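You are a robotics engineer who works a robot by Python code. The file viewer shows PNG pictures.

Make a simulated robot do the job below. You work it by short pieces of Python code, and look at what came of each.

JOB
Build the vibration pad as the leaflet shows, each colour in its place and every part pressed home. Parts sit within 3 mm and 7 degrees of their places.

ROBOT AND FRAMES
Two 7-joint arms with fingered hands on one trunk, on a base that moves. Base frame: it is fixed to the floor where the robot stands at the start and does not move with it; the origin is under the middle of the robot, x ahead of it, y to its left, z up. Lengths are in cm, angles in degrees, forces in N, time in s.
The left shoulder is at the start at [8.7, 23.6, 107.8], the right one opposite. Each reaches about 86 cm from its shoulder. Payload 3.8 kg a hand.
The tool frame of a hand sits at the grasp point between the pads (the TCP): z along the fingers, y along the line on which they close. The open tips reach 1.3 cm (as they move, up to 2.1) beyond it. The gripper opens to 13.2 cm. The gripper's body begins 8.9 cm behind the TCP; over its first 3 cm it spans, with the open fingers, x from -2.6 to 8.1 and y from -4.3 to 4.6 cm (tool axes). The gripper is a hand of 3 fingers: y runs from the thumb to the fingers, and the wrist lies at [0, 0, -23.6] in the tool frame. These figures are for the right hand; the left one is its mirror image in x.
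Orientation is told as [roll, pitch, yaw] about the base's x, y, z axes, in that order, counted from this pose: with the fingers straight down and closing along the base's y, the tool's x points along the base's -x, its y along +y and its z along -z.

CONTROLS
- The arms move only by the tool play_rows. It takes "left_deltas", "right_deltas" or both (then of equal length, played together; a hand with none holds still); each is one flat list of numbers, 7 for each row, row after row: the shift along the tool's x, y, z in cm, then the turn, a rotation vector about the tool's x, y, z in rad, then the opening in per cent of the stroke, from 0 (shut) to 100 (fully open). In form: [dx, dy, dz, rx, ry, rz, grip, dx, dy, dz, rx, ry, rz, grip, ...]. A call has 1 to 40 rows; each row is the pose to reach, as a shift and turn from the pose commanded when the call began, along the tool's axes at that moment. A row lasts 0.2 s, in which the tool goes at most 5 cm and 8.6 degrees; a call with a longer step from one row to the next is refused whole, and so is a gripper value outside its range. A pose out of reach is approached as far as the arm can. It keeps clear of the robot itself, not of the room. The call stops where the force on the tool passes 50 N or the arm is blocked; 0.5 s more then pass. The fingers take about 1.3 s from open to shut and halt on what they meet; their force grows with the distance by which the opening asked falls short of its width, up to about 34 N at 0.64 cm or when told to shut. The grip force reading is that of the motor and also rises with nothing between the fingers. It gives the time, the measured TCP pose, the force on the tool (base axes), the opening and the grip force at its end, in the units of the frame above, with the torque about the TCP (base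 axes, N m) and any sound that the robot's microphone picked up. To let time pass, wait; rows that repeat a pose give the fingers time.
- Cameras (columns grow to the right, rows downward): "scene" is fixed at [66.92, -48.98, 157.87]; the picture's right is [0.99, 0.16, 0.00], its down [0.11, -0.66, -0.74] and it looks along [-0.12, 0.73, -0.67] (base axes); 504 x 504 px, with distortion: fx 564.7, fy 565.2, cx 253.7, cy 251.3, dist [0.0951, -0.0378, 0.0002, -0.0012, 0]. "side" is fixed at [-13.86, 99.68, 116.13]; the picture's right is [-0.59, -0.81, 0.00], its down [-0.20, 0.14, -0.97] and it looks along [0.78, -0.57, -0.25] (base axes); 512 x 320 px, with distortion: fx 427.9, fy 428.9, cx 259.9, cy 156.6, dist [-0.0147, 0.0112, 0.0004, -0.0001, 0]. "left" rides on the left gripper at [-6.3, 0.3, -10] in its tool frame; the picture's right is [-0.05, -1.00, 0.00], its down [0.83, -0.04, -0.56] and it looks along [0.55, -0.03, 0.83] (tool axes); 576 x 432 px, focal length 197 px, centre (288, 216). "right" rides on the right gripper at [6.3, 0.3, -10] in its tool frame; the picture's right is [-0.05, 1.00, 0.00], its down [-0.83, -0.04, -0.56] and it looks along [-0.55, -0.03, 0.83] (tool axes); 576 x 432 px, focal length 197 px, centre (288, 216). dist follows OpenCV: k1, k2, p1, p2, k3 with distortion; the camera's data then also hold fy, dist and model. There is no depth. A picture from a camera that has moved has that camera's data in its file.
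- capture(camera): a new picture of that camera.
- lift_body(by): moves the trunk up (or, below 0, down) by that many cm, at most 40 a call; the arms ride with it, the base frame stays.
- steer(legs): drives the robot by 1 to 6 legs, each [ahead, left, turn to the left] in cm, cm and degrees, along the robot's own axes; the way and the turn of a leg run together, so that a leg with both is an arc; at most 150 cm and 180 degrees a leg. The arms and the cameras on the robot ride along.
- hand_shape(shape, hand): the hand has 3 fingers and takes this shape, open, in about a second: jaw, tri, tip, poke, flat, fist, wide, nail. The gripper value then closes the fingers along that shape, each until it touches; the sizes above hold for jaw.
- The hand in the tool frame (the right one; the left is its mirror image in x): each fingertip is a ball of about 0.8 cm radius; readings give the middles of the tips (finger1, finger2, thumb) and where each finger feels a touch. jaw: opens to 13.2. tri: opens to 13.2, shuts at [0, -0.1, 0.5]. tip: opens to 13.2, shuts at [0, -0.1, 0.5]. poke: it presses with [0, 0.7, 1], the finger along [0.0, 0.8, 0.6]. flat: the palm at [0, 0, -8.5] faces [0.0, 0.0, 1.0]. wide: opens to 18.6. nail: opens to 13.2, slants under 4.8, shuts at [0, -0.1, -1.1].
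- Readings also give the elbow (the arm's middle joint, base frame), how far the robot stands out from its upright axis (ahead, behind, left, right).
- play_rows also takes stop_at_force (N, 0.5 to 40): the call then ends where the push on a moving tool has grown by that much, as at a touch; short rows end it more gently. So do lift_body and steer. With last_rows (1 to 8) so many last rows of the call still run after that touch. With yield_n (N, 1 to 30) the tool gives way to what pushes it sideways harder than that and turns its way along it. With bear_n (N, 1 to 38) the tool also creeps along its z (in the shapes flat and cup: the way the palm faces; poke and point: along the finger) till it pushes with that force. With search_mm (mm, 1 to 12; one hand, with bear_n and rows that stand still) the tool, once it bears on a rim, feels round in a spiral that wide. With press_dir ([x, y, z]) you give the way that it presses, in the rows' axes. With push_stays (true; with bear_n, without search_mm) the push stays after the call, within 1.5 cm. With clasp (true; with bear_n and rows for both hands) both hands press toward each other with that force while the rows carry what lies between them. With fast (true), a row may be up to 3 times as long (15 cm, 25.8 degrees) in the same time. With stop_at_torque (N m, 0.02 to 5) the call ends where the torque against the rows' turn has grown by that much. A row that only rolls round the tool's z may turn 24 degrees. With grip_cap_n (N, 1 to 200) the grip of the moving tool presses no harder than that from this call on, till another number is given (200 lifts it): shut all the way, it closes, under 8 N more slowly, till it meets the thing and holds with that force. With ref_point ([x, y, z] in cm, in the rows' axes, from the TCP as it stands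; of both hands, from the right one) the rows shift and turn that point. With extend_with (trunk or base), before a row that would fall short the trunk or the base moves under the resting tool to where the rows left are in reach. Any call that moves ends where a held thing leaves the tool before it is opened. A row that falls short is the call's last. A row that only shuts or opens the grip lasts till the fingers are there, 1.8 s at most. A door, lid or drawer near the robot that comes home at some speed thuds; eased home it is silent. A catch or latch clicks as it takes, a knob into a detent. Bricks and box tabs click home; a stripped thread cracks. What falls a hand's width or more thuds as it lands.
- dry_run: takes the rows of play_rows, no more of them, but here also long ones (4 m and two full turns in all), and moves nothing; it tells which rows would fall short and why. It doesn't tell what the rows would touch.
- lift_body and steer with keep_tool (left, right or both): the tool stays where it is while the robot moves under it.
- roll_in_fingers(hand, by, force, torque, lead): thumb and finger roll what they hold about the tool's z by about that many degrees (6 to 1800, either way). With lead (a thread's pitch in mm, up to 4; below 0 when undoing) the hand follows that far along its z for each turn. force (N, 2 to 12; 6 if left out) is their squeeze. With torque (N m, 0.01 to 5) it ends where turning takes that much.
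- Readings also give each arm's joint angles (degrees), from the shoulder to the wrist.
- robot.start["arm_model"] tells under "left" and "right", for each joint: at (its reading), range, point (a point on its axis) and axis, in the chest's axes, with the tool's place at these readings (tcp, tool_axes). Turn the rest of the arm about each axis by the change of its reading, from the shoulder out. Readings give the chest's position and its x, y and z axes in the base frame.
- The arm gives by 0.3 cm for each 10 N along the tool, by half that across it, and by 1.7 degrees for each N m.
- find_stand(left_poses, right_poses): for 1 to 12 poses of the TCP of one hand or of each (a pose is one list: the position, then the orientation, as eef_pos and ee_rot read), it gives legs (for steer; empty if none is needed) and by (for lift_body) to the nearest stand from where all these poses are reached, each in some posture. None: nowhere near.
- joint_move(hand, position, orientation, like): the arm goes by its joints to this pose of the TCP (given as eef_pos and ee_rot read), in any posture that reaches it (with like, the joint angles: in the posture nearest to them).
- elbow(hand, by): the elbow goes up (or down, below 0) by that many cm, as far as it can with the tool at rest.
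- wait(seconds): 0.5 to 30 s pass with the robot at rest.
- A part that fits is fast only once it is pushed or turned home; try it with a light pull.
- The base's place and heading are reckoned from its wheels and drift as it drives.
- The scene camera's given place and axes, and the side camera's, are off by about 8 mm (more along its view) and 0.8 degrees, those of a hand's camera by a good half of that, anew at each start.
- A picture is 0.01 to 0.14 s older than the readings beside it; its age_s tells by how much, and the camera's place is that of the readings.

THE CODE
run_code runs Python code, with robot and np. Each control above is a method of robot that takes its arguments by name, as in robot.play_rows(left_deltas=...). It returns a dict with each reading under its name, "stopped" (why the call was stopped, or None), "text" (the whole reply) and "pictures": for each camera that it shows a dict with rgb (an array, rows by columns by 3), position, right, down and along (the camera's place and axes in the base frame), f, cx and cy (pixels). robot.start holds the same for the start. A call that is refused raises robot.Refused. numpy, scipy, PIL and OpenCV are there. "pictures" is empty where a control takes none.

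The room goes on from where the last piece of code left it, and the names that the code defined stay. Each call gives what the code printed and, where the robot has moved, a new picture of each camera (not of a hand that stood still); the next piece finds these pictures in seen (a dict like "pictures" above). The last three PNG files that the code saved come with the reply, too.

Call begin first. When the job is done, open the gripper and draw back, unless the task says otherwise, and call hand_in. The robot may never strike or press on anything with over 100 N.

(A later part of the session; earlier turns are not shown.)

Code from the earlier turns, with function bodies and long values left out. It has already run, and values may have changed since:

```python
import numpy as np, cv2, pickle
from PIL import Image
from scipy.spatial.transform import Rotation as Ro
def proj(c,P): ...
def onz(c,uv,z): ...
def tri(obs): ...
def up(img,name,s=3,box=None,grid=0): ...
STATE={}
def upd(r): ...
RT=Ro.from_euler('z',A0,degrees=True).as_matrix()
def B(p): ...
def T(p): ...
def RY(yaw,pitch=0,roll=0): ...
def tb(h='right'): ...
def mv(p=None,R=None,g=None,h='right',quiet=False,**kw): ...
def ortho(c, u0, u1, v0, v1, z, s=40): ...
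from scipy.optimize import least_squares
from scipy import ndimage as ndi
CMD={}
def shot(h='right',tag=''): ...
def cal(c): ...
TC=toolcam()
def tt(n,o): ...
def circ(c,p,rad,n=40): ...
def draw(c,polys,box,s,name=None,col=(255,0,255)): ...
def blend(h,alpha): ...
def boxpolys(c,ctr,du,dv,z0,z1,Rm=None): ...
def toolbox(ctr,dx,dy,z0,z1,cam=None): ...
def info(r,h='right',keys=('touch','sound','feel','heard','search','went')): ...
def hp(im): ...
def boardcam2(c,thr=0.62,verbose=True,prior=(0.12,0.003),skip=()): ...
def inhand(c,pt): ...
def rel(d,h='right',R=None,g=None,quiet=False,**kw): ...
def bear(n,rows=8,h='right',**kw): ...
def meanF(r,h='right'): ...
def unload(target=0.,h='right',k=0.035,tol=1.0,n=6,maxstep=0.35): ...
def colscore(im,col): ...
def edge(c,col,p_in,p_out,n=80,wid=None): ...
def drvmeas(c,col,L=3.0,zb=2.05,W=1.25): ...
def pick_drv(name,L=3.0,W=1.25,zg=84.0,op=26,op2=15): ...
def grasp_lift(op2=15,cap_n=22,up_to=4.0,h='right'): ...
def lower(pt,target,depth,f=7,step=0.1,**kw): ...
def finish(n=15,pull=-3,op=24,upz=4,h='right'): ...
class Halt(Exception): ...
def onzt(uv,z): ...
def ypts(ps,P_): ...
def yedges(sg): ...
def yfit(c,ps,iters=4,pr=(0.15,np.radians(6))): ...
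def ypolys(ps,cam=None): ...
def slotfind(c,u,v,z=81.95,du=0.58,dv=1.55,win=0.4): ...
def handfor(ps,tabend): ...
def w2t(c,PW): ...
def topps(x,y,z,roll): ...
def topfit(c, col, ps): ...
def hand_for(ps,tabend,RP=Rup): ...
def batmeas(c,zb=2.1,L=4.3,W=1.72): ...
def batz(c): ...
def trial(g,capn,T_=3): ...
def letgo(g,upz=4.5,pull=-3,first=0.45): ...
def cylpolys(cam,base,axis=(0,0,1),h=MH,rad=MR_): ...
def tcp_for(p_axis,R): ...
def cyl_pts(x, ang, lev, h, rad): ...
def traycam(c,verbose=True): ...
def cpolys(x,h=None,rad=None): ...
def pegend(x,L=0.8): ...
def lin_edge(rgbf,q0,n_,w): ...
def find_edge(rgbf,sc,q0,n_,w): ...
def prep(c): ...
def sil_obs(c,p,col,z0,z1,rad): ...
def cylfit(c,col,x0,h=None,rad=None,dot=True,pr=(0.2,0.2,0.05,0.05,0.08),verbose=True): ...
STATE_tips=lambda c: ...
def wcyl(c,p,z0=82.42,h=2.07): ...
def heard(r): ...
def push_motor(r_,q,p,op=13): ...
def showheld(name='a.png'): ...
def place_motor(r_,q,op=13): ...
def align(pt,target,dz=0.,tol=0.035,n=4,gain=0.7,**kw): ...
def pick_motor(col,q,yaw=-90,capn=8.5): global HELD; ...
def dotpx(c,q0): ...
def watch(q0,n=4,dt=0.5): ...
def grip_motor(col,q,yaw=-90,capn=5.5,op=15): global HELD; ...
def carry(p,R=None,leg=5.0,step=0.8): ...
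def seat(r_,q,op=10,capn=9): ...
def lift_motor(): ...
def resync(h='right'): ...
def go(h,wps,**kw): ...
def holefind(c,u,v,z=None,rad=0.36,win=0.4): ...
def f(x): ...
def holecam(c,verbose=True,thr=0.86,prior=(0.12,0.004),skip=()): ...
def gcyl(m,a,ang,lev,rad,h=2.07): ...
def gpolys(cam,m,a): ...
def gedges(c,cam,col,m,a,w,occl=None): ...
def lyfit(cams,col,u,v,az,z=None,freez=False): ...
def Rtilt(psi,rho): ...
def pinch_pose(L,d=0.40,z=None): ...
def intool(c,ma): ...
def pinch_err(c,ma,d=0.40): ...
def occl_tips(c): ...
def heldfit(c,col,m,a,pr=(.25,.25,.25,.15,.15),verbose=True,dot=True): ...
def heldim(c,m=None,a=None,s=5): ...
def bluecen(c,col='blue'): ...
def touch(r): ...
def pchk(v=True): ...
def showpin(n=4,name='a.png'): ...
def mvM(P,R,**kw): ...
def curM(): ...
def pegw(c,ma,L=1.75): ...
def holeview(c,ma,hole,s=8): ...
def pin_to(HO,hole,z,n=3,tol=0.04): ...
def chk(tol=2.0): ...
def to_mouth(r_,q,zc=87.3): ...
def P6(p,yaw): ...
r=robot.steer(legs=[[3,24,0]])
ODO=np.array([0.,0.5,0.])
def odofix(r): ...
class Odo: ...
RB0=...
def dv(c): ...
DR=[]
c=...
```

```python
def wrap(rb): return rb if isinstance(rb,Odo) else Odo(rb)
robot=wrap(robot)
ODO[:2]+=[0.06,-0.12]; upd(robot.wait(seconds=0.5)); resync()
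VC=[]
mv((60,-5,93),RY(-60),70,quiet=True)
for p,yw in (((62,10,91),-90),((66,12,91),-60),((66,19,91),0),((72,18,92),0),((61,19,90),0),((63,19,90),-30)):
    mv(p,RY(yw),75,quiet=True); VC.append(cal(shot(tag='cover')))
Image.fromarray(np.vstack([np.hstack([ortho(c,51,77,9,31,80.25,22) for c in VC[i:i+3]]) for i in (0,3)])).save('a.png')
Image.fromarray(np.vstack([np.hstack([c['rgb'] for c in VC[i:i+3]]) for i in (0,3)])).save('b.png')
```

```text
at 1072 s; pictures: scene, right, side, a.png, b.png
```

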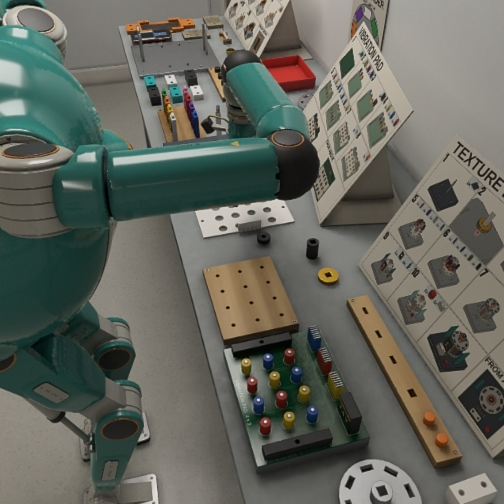

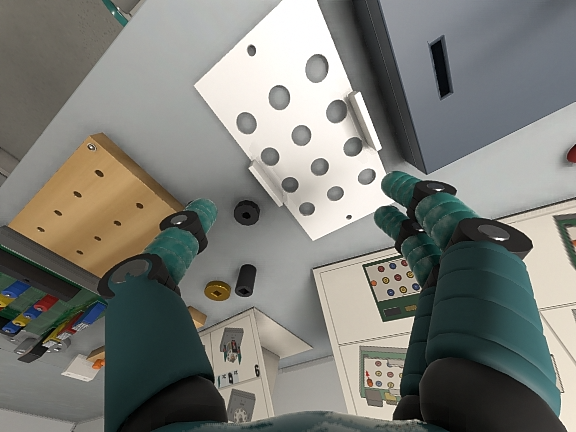

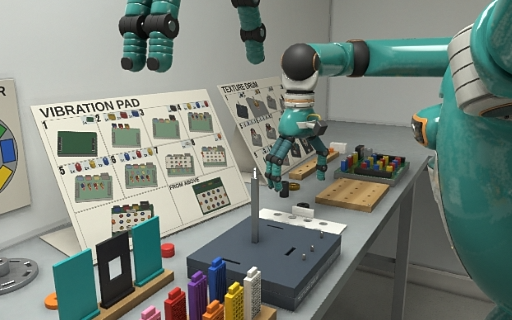

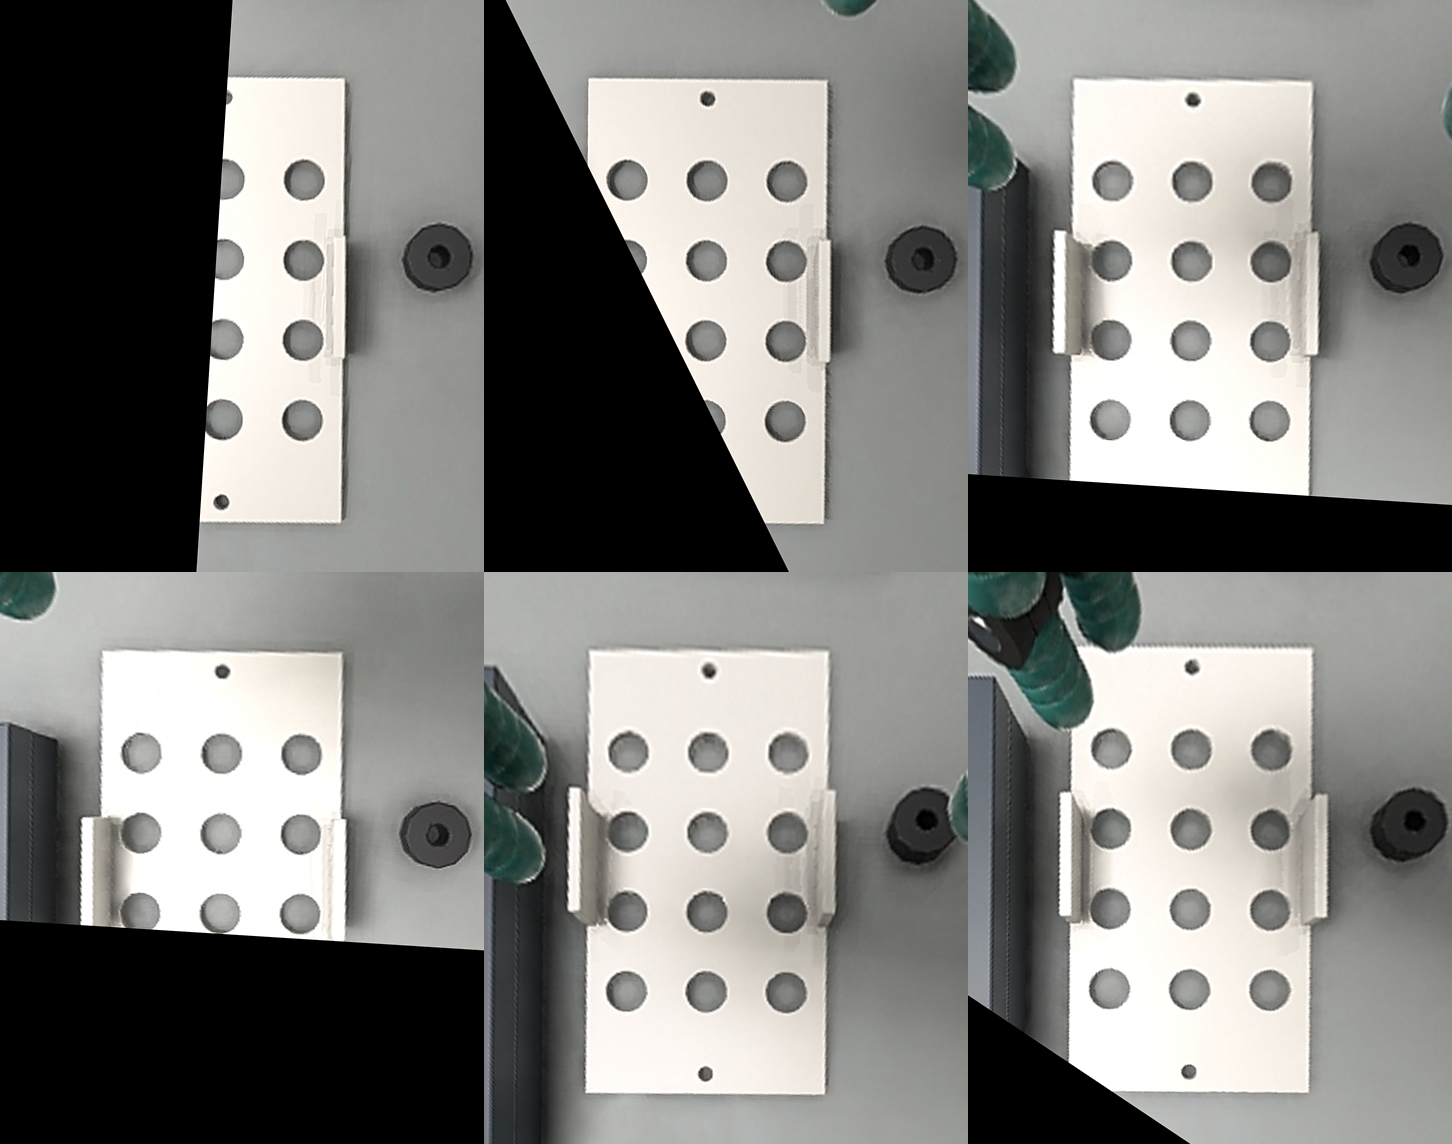

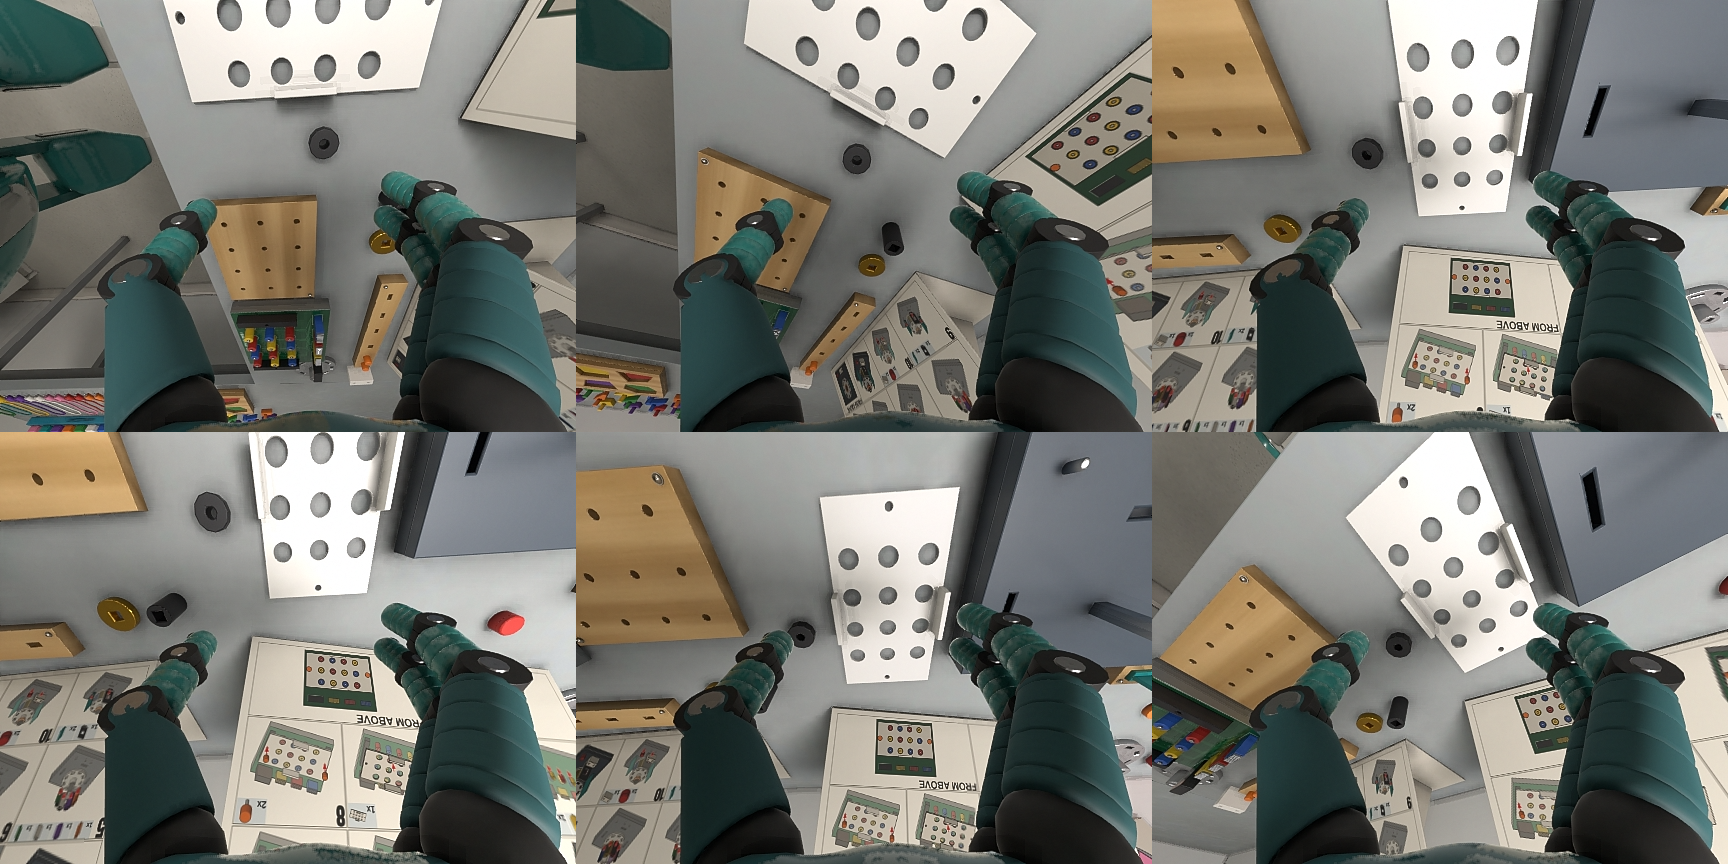

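```python
robot=wrap(robot)
def cvpt(x,a,b,dz=0):  # a along the long axis, b across
    return np.array([x[0]+a*np.cos(x[3])-b*np.sin(x[3]),x[1]+a*np.sin(x[3])+b*np.cos(x[3]),x[2]+dz])
def rimfind(c,p,rad,n=28,w=0.25):
    # edge points of a hole in the white plate, on its top face
    if 'gf' not in c: c['gf']=c['rgb'].astype(np.float32).mean(2)
    out=[]
    for t in np.linspace(0,2*np.pi,n,endpoint=False):
        d=np.array([np.cos(t),np.sin(t),0]); s=np.linspace(-w,w,21); q=proj(c,(p+np.outer(rad+s,d))@RT.T)
        if q.min()<2 or q[:,0].max()>573 or q[:,1].max()>429: continue
        g=ndi.map_coordinates(c['gf'],[q[:,1],q[:,0]],order=3,mode='nearest') if 0 else ndi.map_coordinates(c['gf'],[q[:,1],q[:,0]],order=1); dg=np.gradient(ndi.gaussian_filter1d(g,1.2,mode='nearest')); k=dg[2:-2].argmax()+2
        if g[-3:].mean()<190 or g[-3:].mean()-g[:k].min()<35 or k in(2,18): continue
        kk=k+(dg[k-1]-dg[k+1])/(2*(dg[k-1]-2*dg[k]+dg[k+1])-1e-9); out.append(proj(c,B(p+(rad+np.interp(kk,np.arange(21),s))*d))[0])
    return np.array(out)
CV=np.array([63.35,20.92,80.25,np.radians(-0.4),3.6,0.92,9.1,0.33])
FE=[(a,b,0) for a in (-1.5,-.5,.5,1.5) for b in (-1,0,1)]+[(-1,0,1),(1,0,1)]
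def fe(x,f): return (cvpt(x,f[0]*x[4],f[1]*x[4]),x[5]) if f[2]==0 else (cvpt(x,f[0]*x[6],0),x[7])
for it in range(2):
    obs=[(k,f,rimfind(c,*fe(CV,f))) for k,c in enumerate(VC) for f in FE]; obs=[o for o in obs if len(o[2])>10]
    def res(x):
        o=[]
        for k,f,q in obs:
            p,rad=fe(x,f); P=onz(VC[k],q,x[2])@RT; o.append((np.linalg.norm(P[:,:2]-p[:2]-x[8+2*k:10+2*k],axis=1)-rad)/0.03)
        return np.concatenate(o+[x[8:]/0.02])
    s=least_squares(res,np.r_[CV,np.zeros(12)],loss='soft_l1'); CV=s.x[:8].copy(); print(len(obs),CV,np.degrees(CV[3]),np.std(s.fun)*.03,s.x[8:])
def cvpolys(c,x,th=2.0,tl=5.0,tw=0.5,W=5.4,L=10.0):
    P=[circ(c,*fe(x,f)) for f in FE]; pr=lambda pts:proj(c,np.array([B(cvpt(x,*p)) for p in pts]))
    P.append(pr([(-L,-W,0),(L,-W,0),(L,W,0),(-L,W,0),(-L,-W,0)]))
    for sg in (-1,1): P.append(pr([(-tl/2,sg*W,th),(tl/2,sg*W,th),(tl/2,sg*(W-tw),th),(-tl/2,sg*(W-tw),th),(-tl/2,sg*W,th)]))
    return P
draw(VC[5],cvpolys(VC[5],CV),(220,20,460,220),5,'a.png'); draw(VC[4],cvpolys(VC[4],CV),(230,110,470,270),5,'b.png'); draw(VC[2],cvpolys(VC[2],CV),(230,60,470,230),5,'c.png');
```

```text
68 [63.34 20.88 80.38 -0.01  3.61  0.92  9.12  0.33] -0.47058548631685354 0.01850704369856902 [ 0.05 -0.05  0.01  0.02 -0.03 -0.02 -0.02  0.09 -0.02 -0.03  0.11  0.03]
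68 [63.34 20.88 80.43 -0.01  3.6   0.91  9.1   0.33] -0.4700341479931229 0.019207533586217542 [ 0.05 -0.05  0.01  0.01 -0.04 -0.02 -0.01  0.09 -0.05 -0.03  0.1   0.04]
at 1072 s; pictures: a.png, b.png, c.png
```

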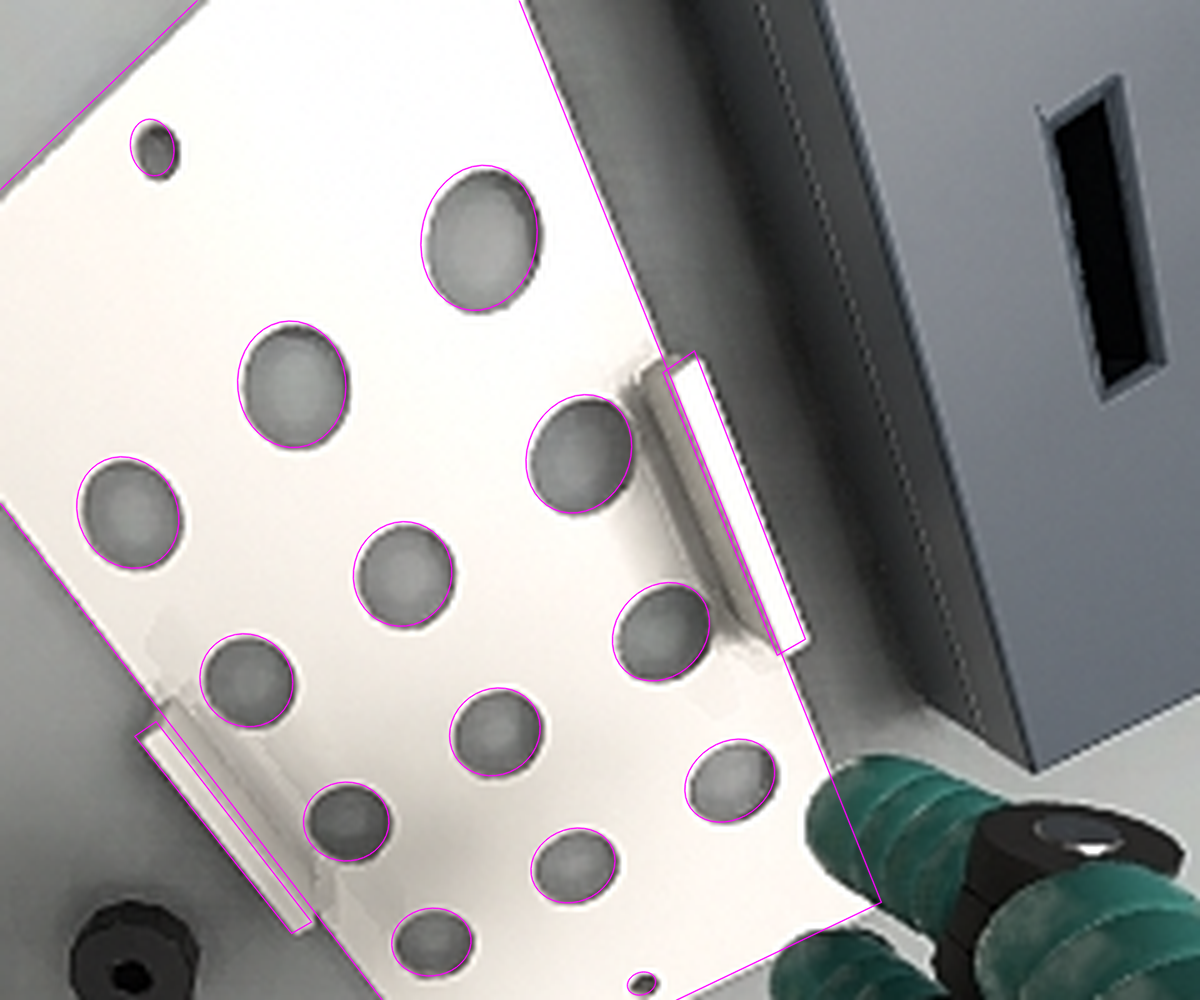

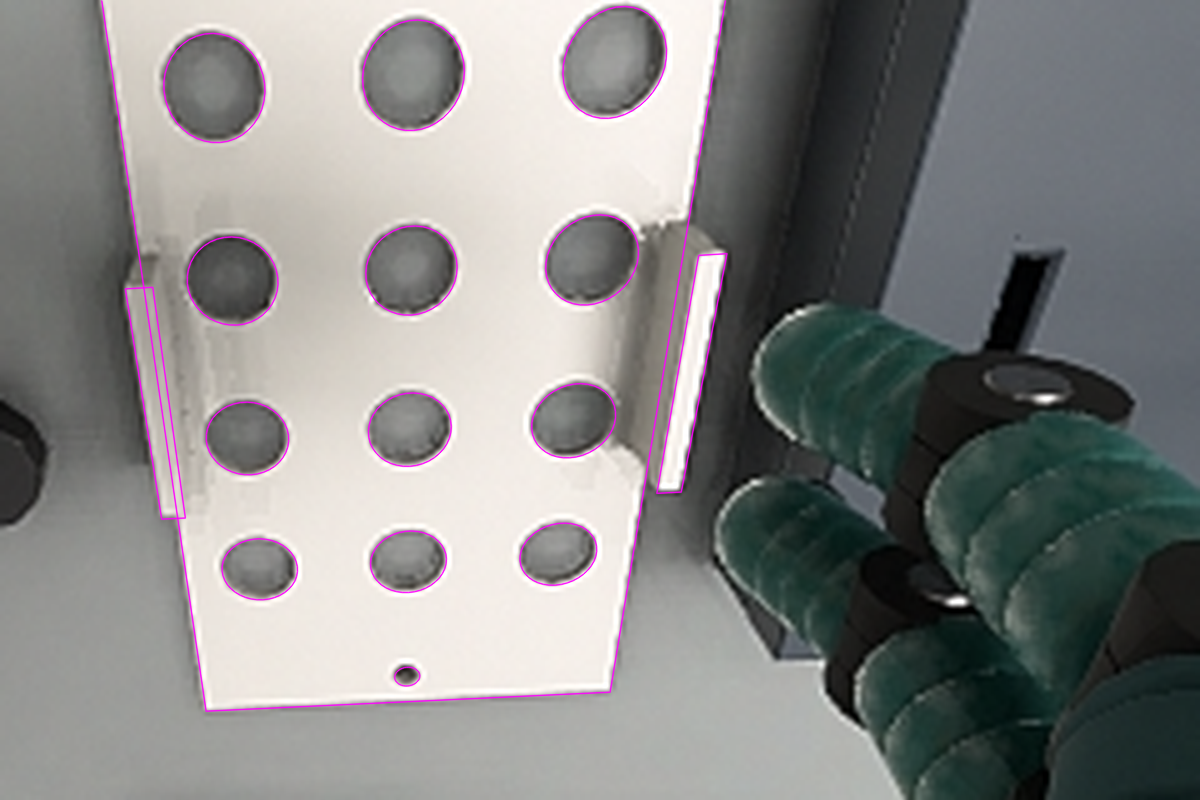

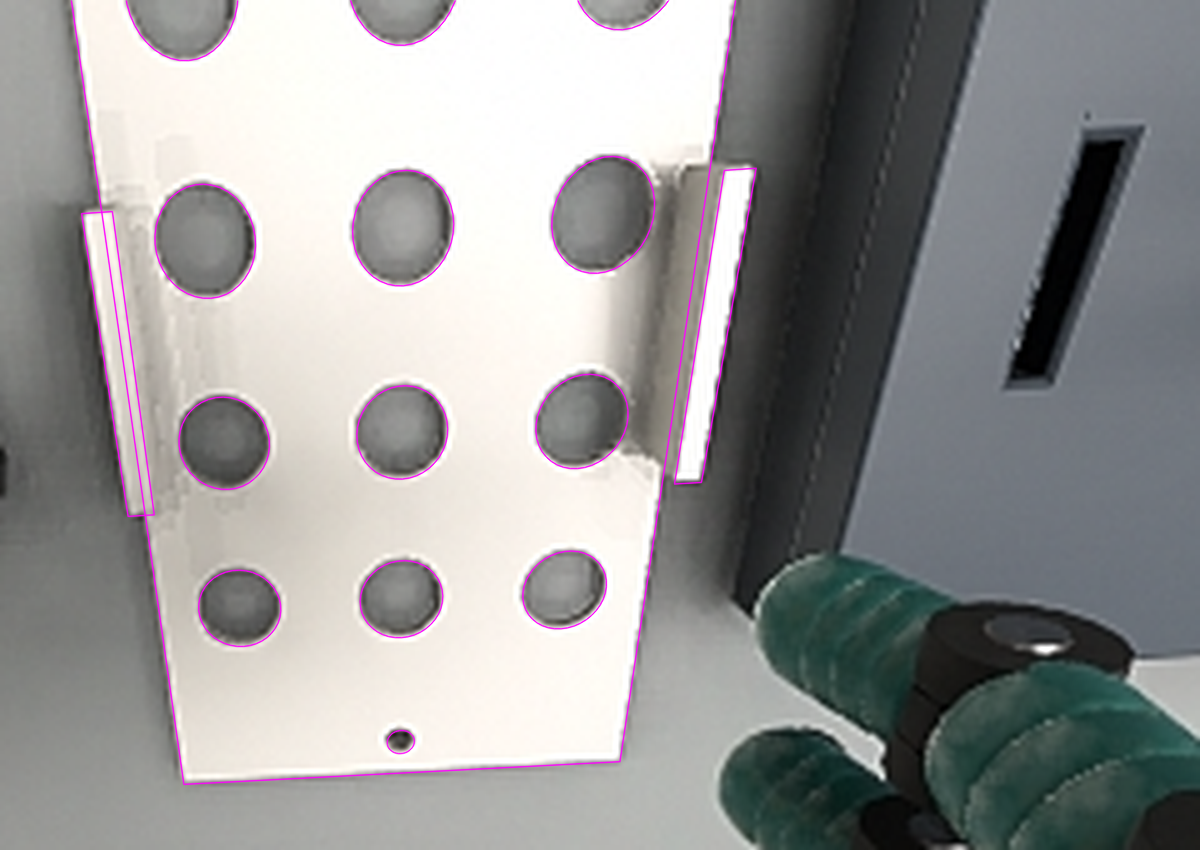

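```python
robot=wrap(robot)
print(tri([(VC[5],(426.6,174.0)),(VC[4],(384.6,241.6))]))
print(T(onz(VC[5],[(403.2,159.0)],79.97)[0]),T(onz(VC[4],[(372.5,221)],79.97)[0]),T(onz(VC[2],[(376.8,179)],79.97)[0]))
def onx(uv,x):
    d=TC['along']+TC['right']*(uv[0]-TC['cx'])/TC['f']+TC['down']*(uv[1]-TC['cy'])/TC['f']; t=(x-TC['position'][0])/d[0]; return TC['position']+t*d
print(VC[4]['tips'])
for x in (2.0,2.1): print(onx((435.6,185.8),x),onx((489,236),x+.25),onx((178,219.5),x-1.2),onx((127,270),x-.95))
print(onx((435.6,185.8),2.05),onx((456,191),2.05))
up(VC[4],'a.png',3,(90,150,540,330))
P=[T(onz(c,[q],z)[0]) for c,q,z in ((VC[2],(215,153),81.4),(VC[4],(226,203),81.4),(VC[0],(323,143),81.4),(VC[3],(212,80),81.4))]; print(P)
```

```text
(array([51.33, 55.61, 83.2 ]), [array([ 0.1, -0.3]), array([-0.1,  0.2])])
[69.43 28.35 79.97] [69.46 28.45 79.97] [69.4  28.48 79.97]
[[1.24, 5.67, 0.56], [-1.13, 5.67, 0.62], [0.03, -5.81, 0.57]]
[ 2.    6.37 -1.6 ] [ 2.25  5.48 -5.38] [ 0.8  -6.1  -1.44] [ 1.05 -6.21 -4.96]
[ 2.1   6.22 -1.79] [ 2.35  5.34 -5.49] [ 0.9  -5.99 -1.59] [ 1.15 -6.09 -5.05]
[ 2.05  6.29 -1.69] [ 2.05  6.79 -2.27]
[array([64.9 , 11.52, 81.4 ]), array([64.87, 11.61, 81.4 ]), array([65.09, 11.43, 81.4 ]), array([65.07, 11.57, 81.4 ])]
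at 1072 s; pictures: a.png
```

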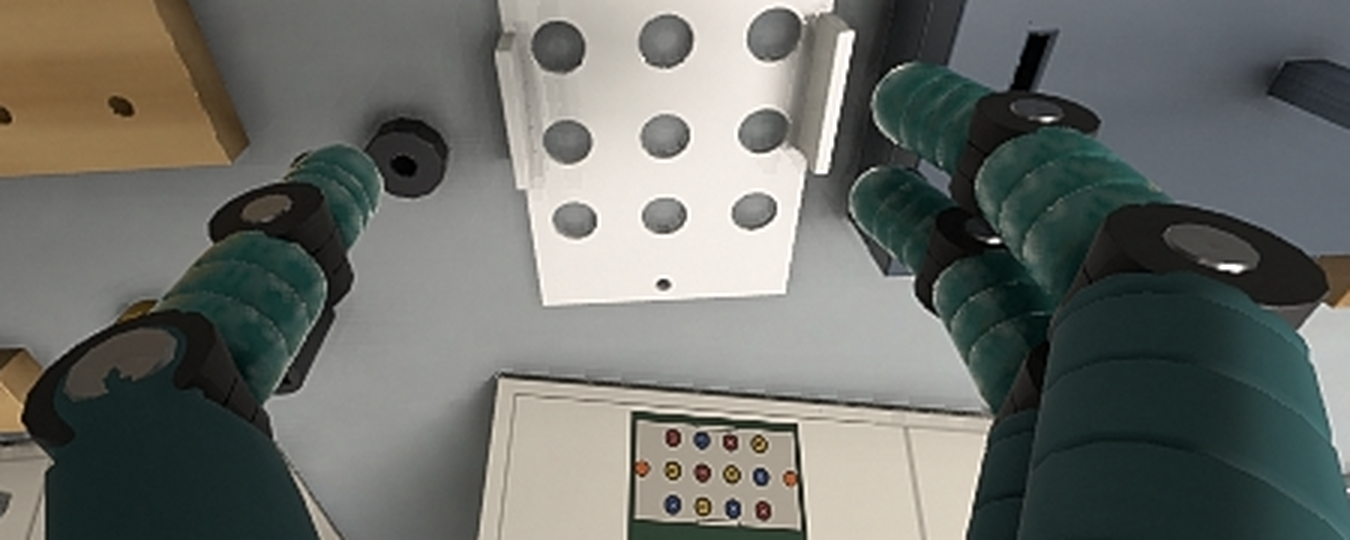

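```python
robot=wrap(robot)
FEP=[(np.array([a*3.6,b*3.6,0]),0.91) for a in (-1.5,-.5,.5,1.5) for b in (-1,0,1)]+[(np.array([s*9.1,0,0]),0.33) for s in (-1,1)]
def coverfit(c,p0,R0,verbose=True,ws=(0.35,0.2,0.15),cam=None):
    # pose of the cover (middle of its top face, axes a,b,up) in the tool frame
    cam=TC if cam is None else cam
    g0=c['rgb'].astype(np.float32).min(2); x=np.zeros(6); PR=lambda x:(p0+x[:3],Ro.from_rotvec(x[3:]).as_matrix()@R0)
    for w in ws:
        p,R=PR(x); L=[];Q=[];N=[]; s=np.linspace(-w,w,21)
        for f,rad in FEP:
            l=[];q_=[];n_=[]
            for t in np.linspace(0,2*np.pi,24 if rad>.5 else 10,endpoint=False):
                d=np.array([np.cos(t),np.sin(t),0]); q=proj(cam,p+(f+np.outer(rad+s*(1 if rad>.5 else min(1,.25/w)),d))@R.T)
                if q.min()<2 or q[:,0].max()>573 or q[:,1].max()>429: continue
                g=ndi.map_coordinates(g0,[q[:,1],q[:,0]],order=1); dg=np.gradient(ndi.gaussian_filter1d(g,1.2,mode='nearest')); k=dg[2:-2].argmax()+2
                if g[-3:].mean()<130 or g[-3:].mean()-g[:k].min()<30 or k in(2,18): continue
                kk=k+(dg[k-1]-dg[k+1])/(2*(dg[k-1]-2*dg[k]+dg[k+1])-1e-9); qq=np.array([np.interp(kk,np.arange(21),q[:,j]) for j in (0,1)])
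                tq=proj(cam,p+(f+np.outer([rad,rad],d)+np.outer([-.02,.02],[-d[1],d[0],0]))@R.T); tq=tq[1]-tq[0]; nn=np.array([tq[1],-tq[0]])/np.linalg.norm(tq)
                l.append(f+rad*d); q_.append(qq); n_.append(nn)
            if len(l)>=(10 if rad>.5 else 6): L+=l;Q+=q_;N+=n_
        L,Q,N=map(np.array,(L,Q,N))
        def res(x): p,R=PR(x); return np.r_[((proj(cam,p+L@R.T)-Q)*N).sum(1)/.4,x[:3]/.5,x[3:]/.05]
        s_=least_squares(res,x,loss='soft_l1'); x=s_.x
    p,R=PR(x)
    if verbose: print(f'   cover n={len(L)} rms={np.std(s_.fun[:-6])*.4:.2f} mid={p} turn={np.degrees(Ro.from_matrix(R@np.diag([-1,1,-1.])).as_rotvec())}')
    return p,R
def cvtool(p,R):
    A=np.linspace(0,2*np.pi,32); pr=lambda P:proj(TC,p+np.array(P,float)@R.T); out=[pr(f+rad*np.c_[np.cos(A),np.sin(A),0*A]) for f,rad in FEP if (p+R@f)[0]<9]
    for sg in (-1,1): out.append(pr([(-2.5,sg*5.4,2),(2.5,sg*5.4,2),(2.5,sg*4.9,2),(-2.5,sg*4.9,2),(-2.5,sg*5.4,2)]))
    return out
def cv_guess(c):
    Rw=RT@Ro.from_euler('z',CV[3]).as_matrix(); return c['tR'].T@(B(CV[:3])-c['tp']),c['tR'].T@Rw
mv((CV[0],CV[1]+0.05,87),RY(np.degrees(CV[3])),86,step=2,quiet=True); r=mv((CV[0],CV[1]+0.05,84.6),step=0.8,stop_at_force=3)
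c=cal(shot(tag='cover')); pc,Rc=coverfit(c,*cv_guess(c)); print(cv_guess(c)[0],c['tips'])
draw(c,cvtool(pc,Rc),(120,40,480,300),4,'a.png');
```

```text
t=1075.2 right uvz=[63.24 20.95 84.58] rpy=[-0.1 -0.1 -0.5] F=[ 0.51 -0.79 -0.1 ] Tq=[-0.02  0.01  0.  ] open=11.43 gf=0.0 stop=None
   cover n=286 rms=0.23 mid=[-0.03 -0.1   4.16] turn=[ 0.19  0.15 -0.07]
[-0.03 -0.11  4.14] [[1.17, 6.48, 0.48], [-1.14, 6.37, 0.57], [0.0, -6.54, 0.54]]
at 1075 s; pictures: scene, right, side, a.png
```

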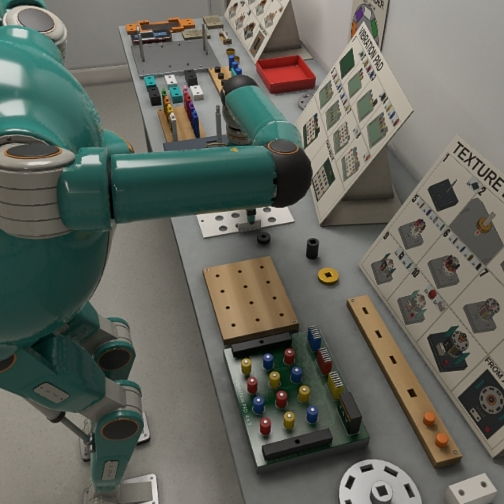

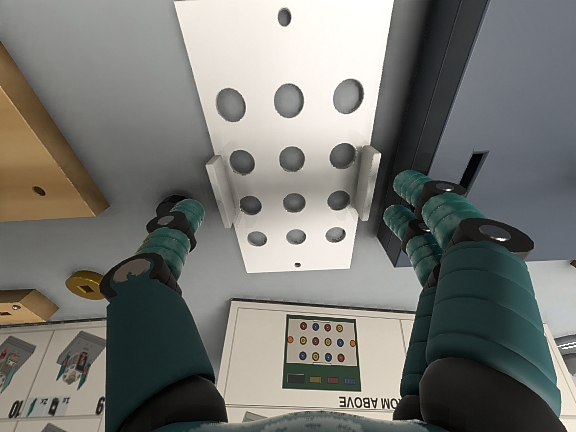

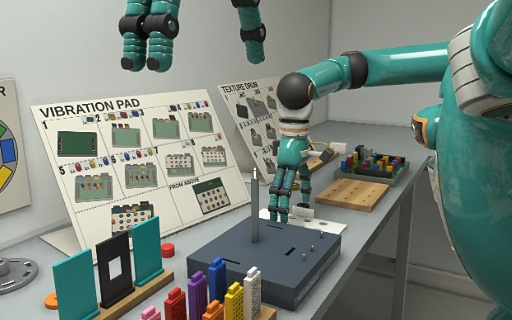

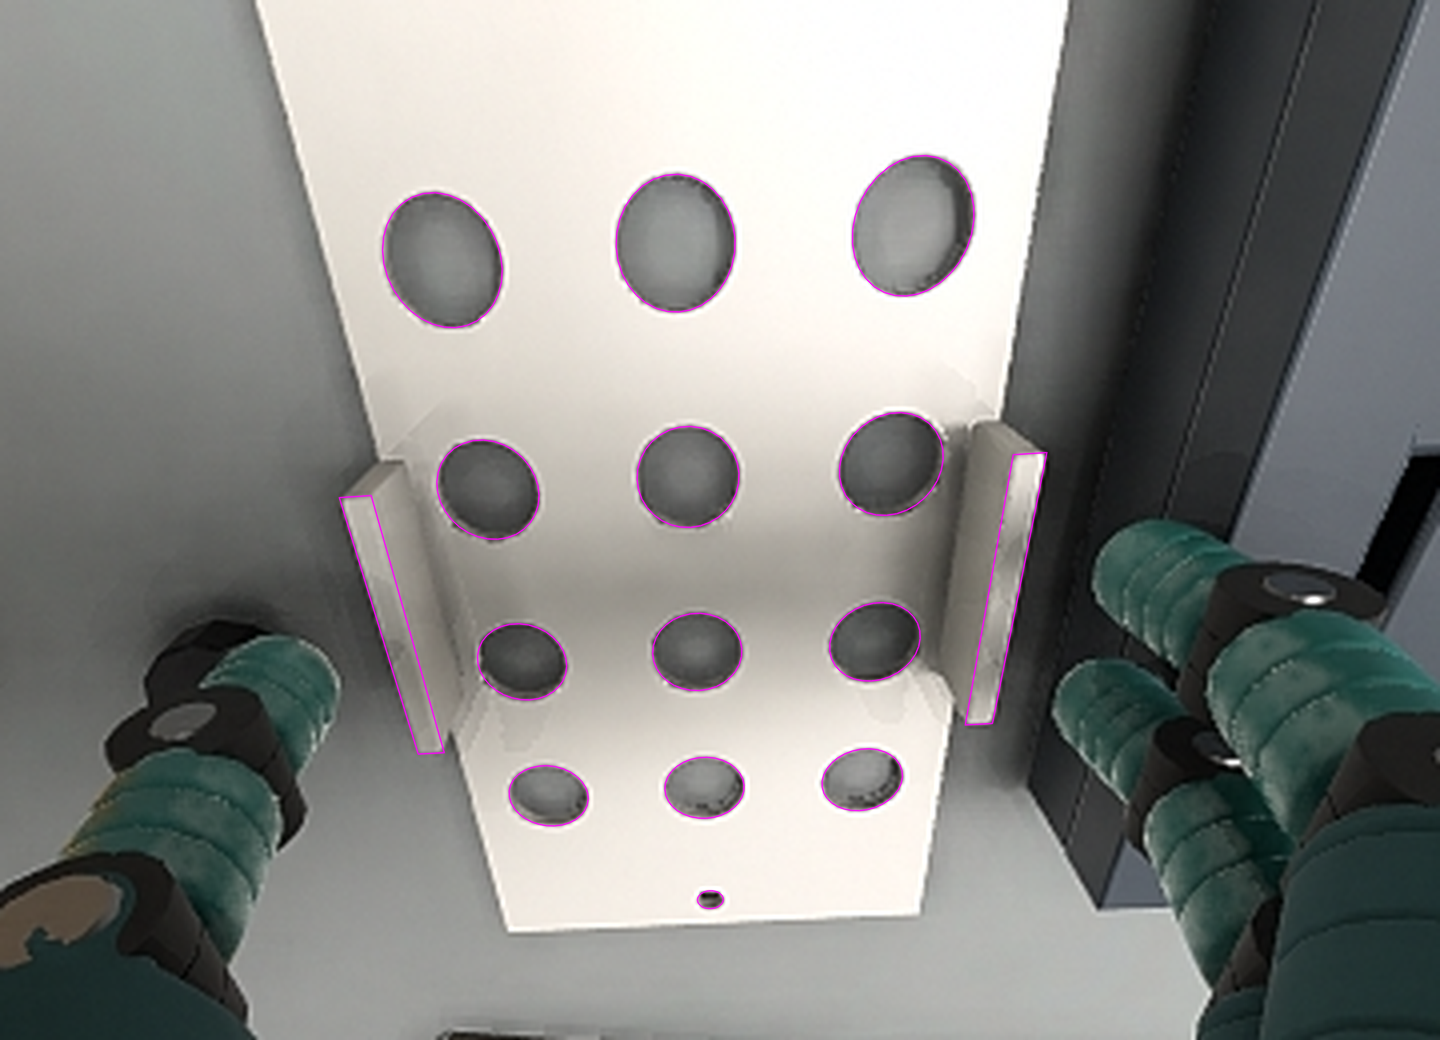

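```python
robot=wrap(robot)
rel((0.02,-0.08,0),hold=1,quiet=True)
r=rel((0,0,-1.2),step=0.2,stop_at_force=3); print(touch(r))
c=cal(shot(tag='cover')); pc,Rc=coverfit(c,*cv_guess(c))
if not r['stopped']:
    r=rel((0,0,-1.1),step=0.15,stop_at_force=3); print(touch(r))
    c=cal(shot(tag='cover')); pc,Rc=coverfit(c,*cv_guess(c))
draw(c,cvtool(pc,Rc),(120,40,480,300),4,'a.png');
```

```text
t=1077.5 right uvz=[63.4  20.91 83.28] rpy=[-0.  -0.2 -0.5] F=[0.34 0.5  0.  ] Tq=[-0.04 -0.01 -0.02] open=11.43 gf=0.0 stop=None
[]
   cover n=278 rms=0.24 mid=[0.04 0.05 2.98] turn=[ 0.08  0.13 -0.09]
t=1079.7 right uvz=[63.53 20.76 82.53] rpy=[-0.  -0.2 -0.5] F=[-0.09 -1.61 -0.1 ] Tq=[-0.   -0.01  0.  ] open=11.28 gf=0.1 stop=stopped in row 8 (right hand): the force on the tool changed by as much as was asked; the commanded pose now lies on the row's line, as far along as the tool got
['right_touch: [[1.13, 7.41, -1.34], [-1.03, 7.65, -1.4], -]']
   cover n=254 rms=0.25 mid=[0.1  0.1  2.14] turn=[ 0.2   0.15 -0.09]
at 1080 s; pictures: scene, right, side, a.png
```

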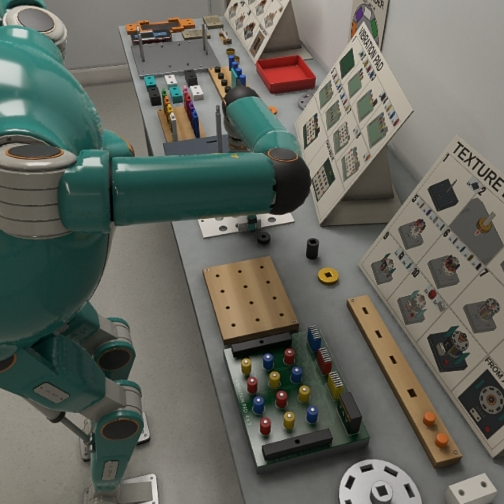

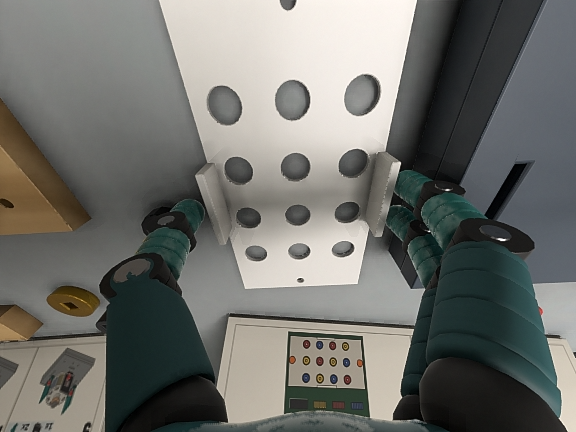

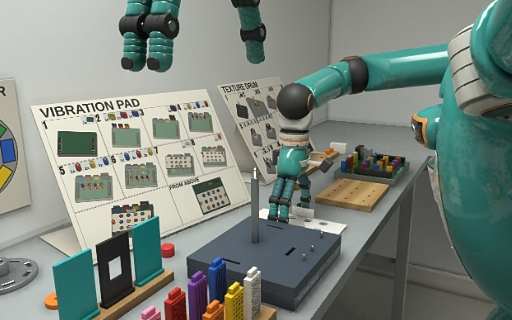

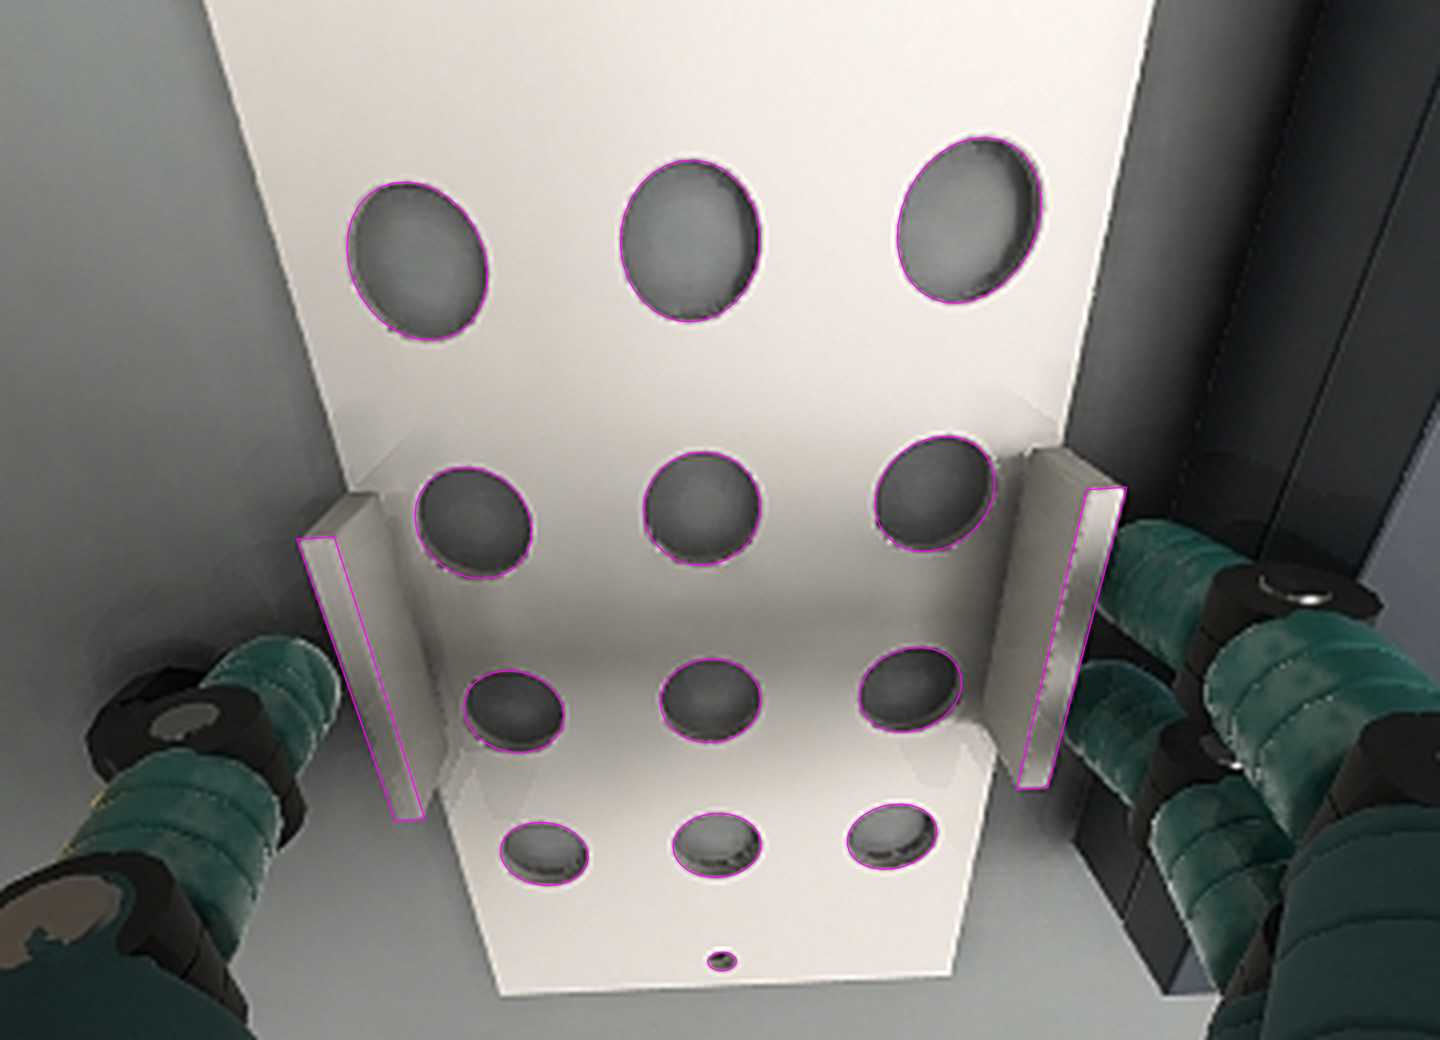

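```python
robot=wrap(robot)
r=rel((0,0,0),g=70,grip_cap_n=6,hold=5); print(touch(r))
r=rel((-1.0,-0.7,0.0),step=0.15,stop_at_force=4); print(touch(r))
r=rel((0,0,0),g=87,hold=2); print(touch(r))
c=cal(shot(tag='cover')); pc,Rc=coverfit(c,pc,Rc)
e=np.array([pc[0],pc[1]+0.06,0]); rel(RT.T@CMD['right'][1]@(0.8*e),quiet=True,hold=1)
r=rel((0,0,-(pc[2]-1.45)),step=0.12,stop_at_force=3); print(touch(r))
c=cal(shot(tag='cover')); pc,Rc=coverfit(c,pc-e*0.8+[0,0,1.45-pc[2]],Rc)
draw(c,cvtool(pc,Rc),(120,40,480,300),4,'a.png');
```

```text
t=1081.5 right uvz=[63.35 20.88 82.6 ] rpy=[-0.  -0.2 -0.5] F=[-0.79 -0.74 -0.9 ] Tq=[ 0.01 -0.    0.  ] open=10.47 gf=6.0 stop=None
['right_touch: [[1.07, 5.35, 0.59], [-1.26, 5.34, 0.54], [-0.06, -5.39, 0.37]]']
t=1083.6 right uvz=[62.38 20.   82.57] rpy=[-0.  -0.2 -0.5] F=[-0.55  0.48 -0.2 ] Tq=[ 0.02  0.04 -0.02] open=10.47 gf=6.7 stop=None
['right_touch: [[1.21, 5.4, 0.64], [-1.19, 5.39, 0.46], [0.04, -5.36, 0.29]]']
t=1085.2 right uvz=[62.37 20.   82.57] rpy=[-0.  -0.2 -0.5] F=[-0.18  0.08  0.4 ] Tq=[-0.   -0.01  0.03] open=11.29 gf=0.0 stop=None
[]
   cover n=257 rms=0.23 mid=[ 0.05 -0.04  2.14] turn=[0.15 0.18 0.03]
t=1087.3 right uvz=[62.37 20.24 81.91] rpy=[-0.1 -0.2 -0.5] F=[-0.39 -0.59 -0.2 ] Tq=[-0.02 -0.01  0.03] open=11.29 gf=0.1 stop=None
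[]
   cover n=257 rms=0.26 mid=[-0.07 -0.06  1.43] turn=[0.12 0.16 0.04]
at 1087 s; pictures: scene, right, side, a.png
```

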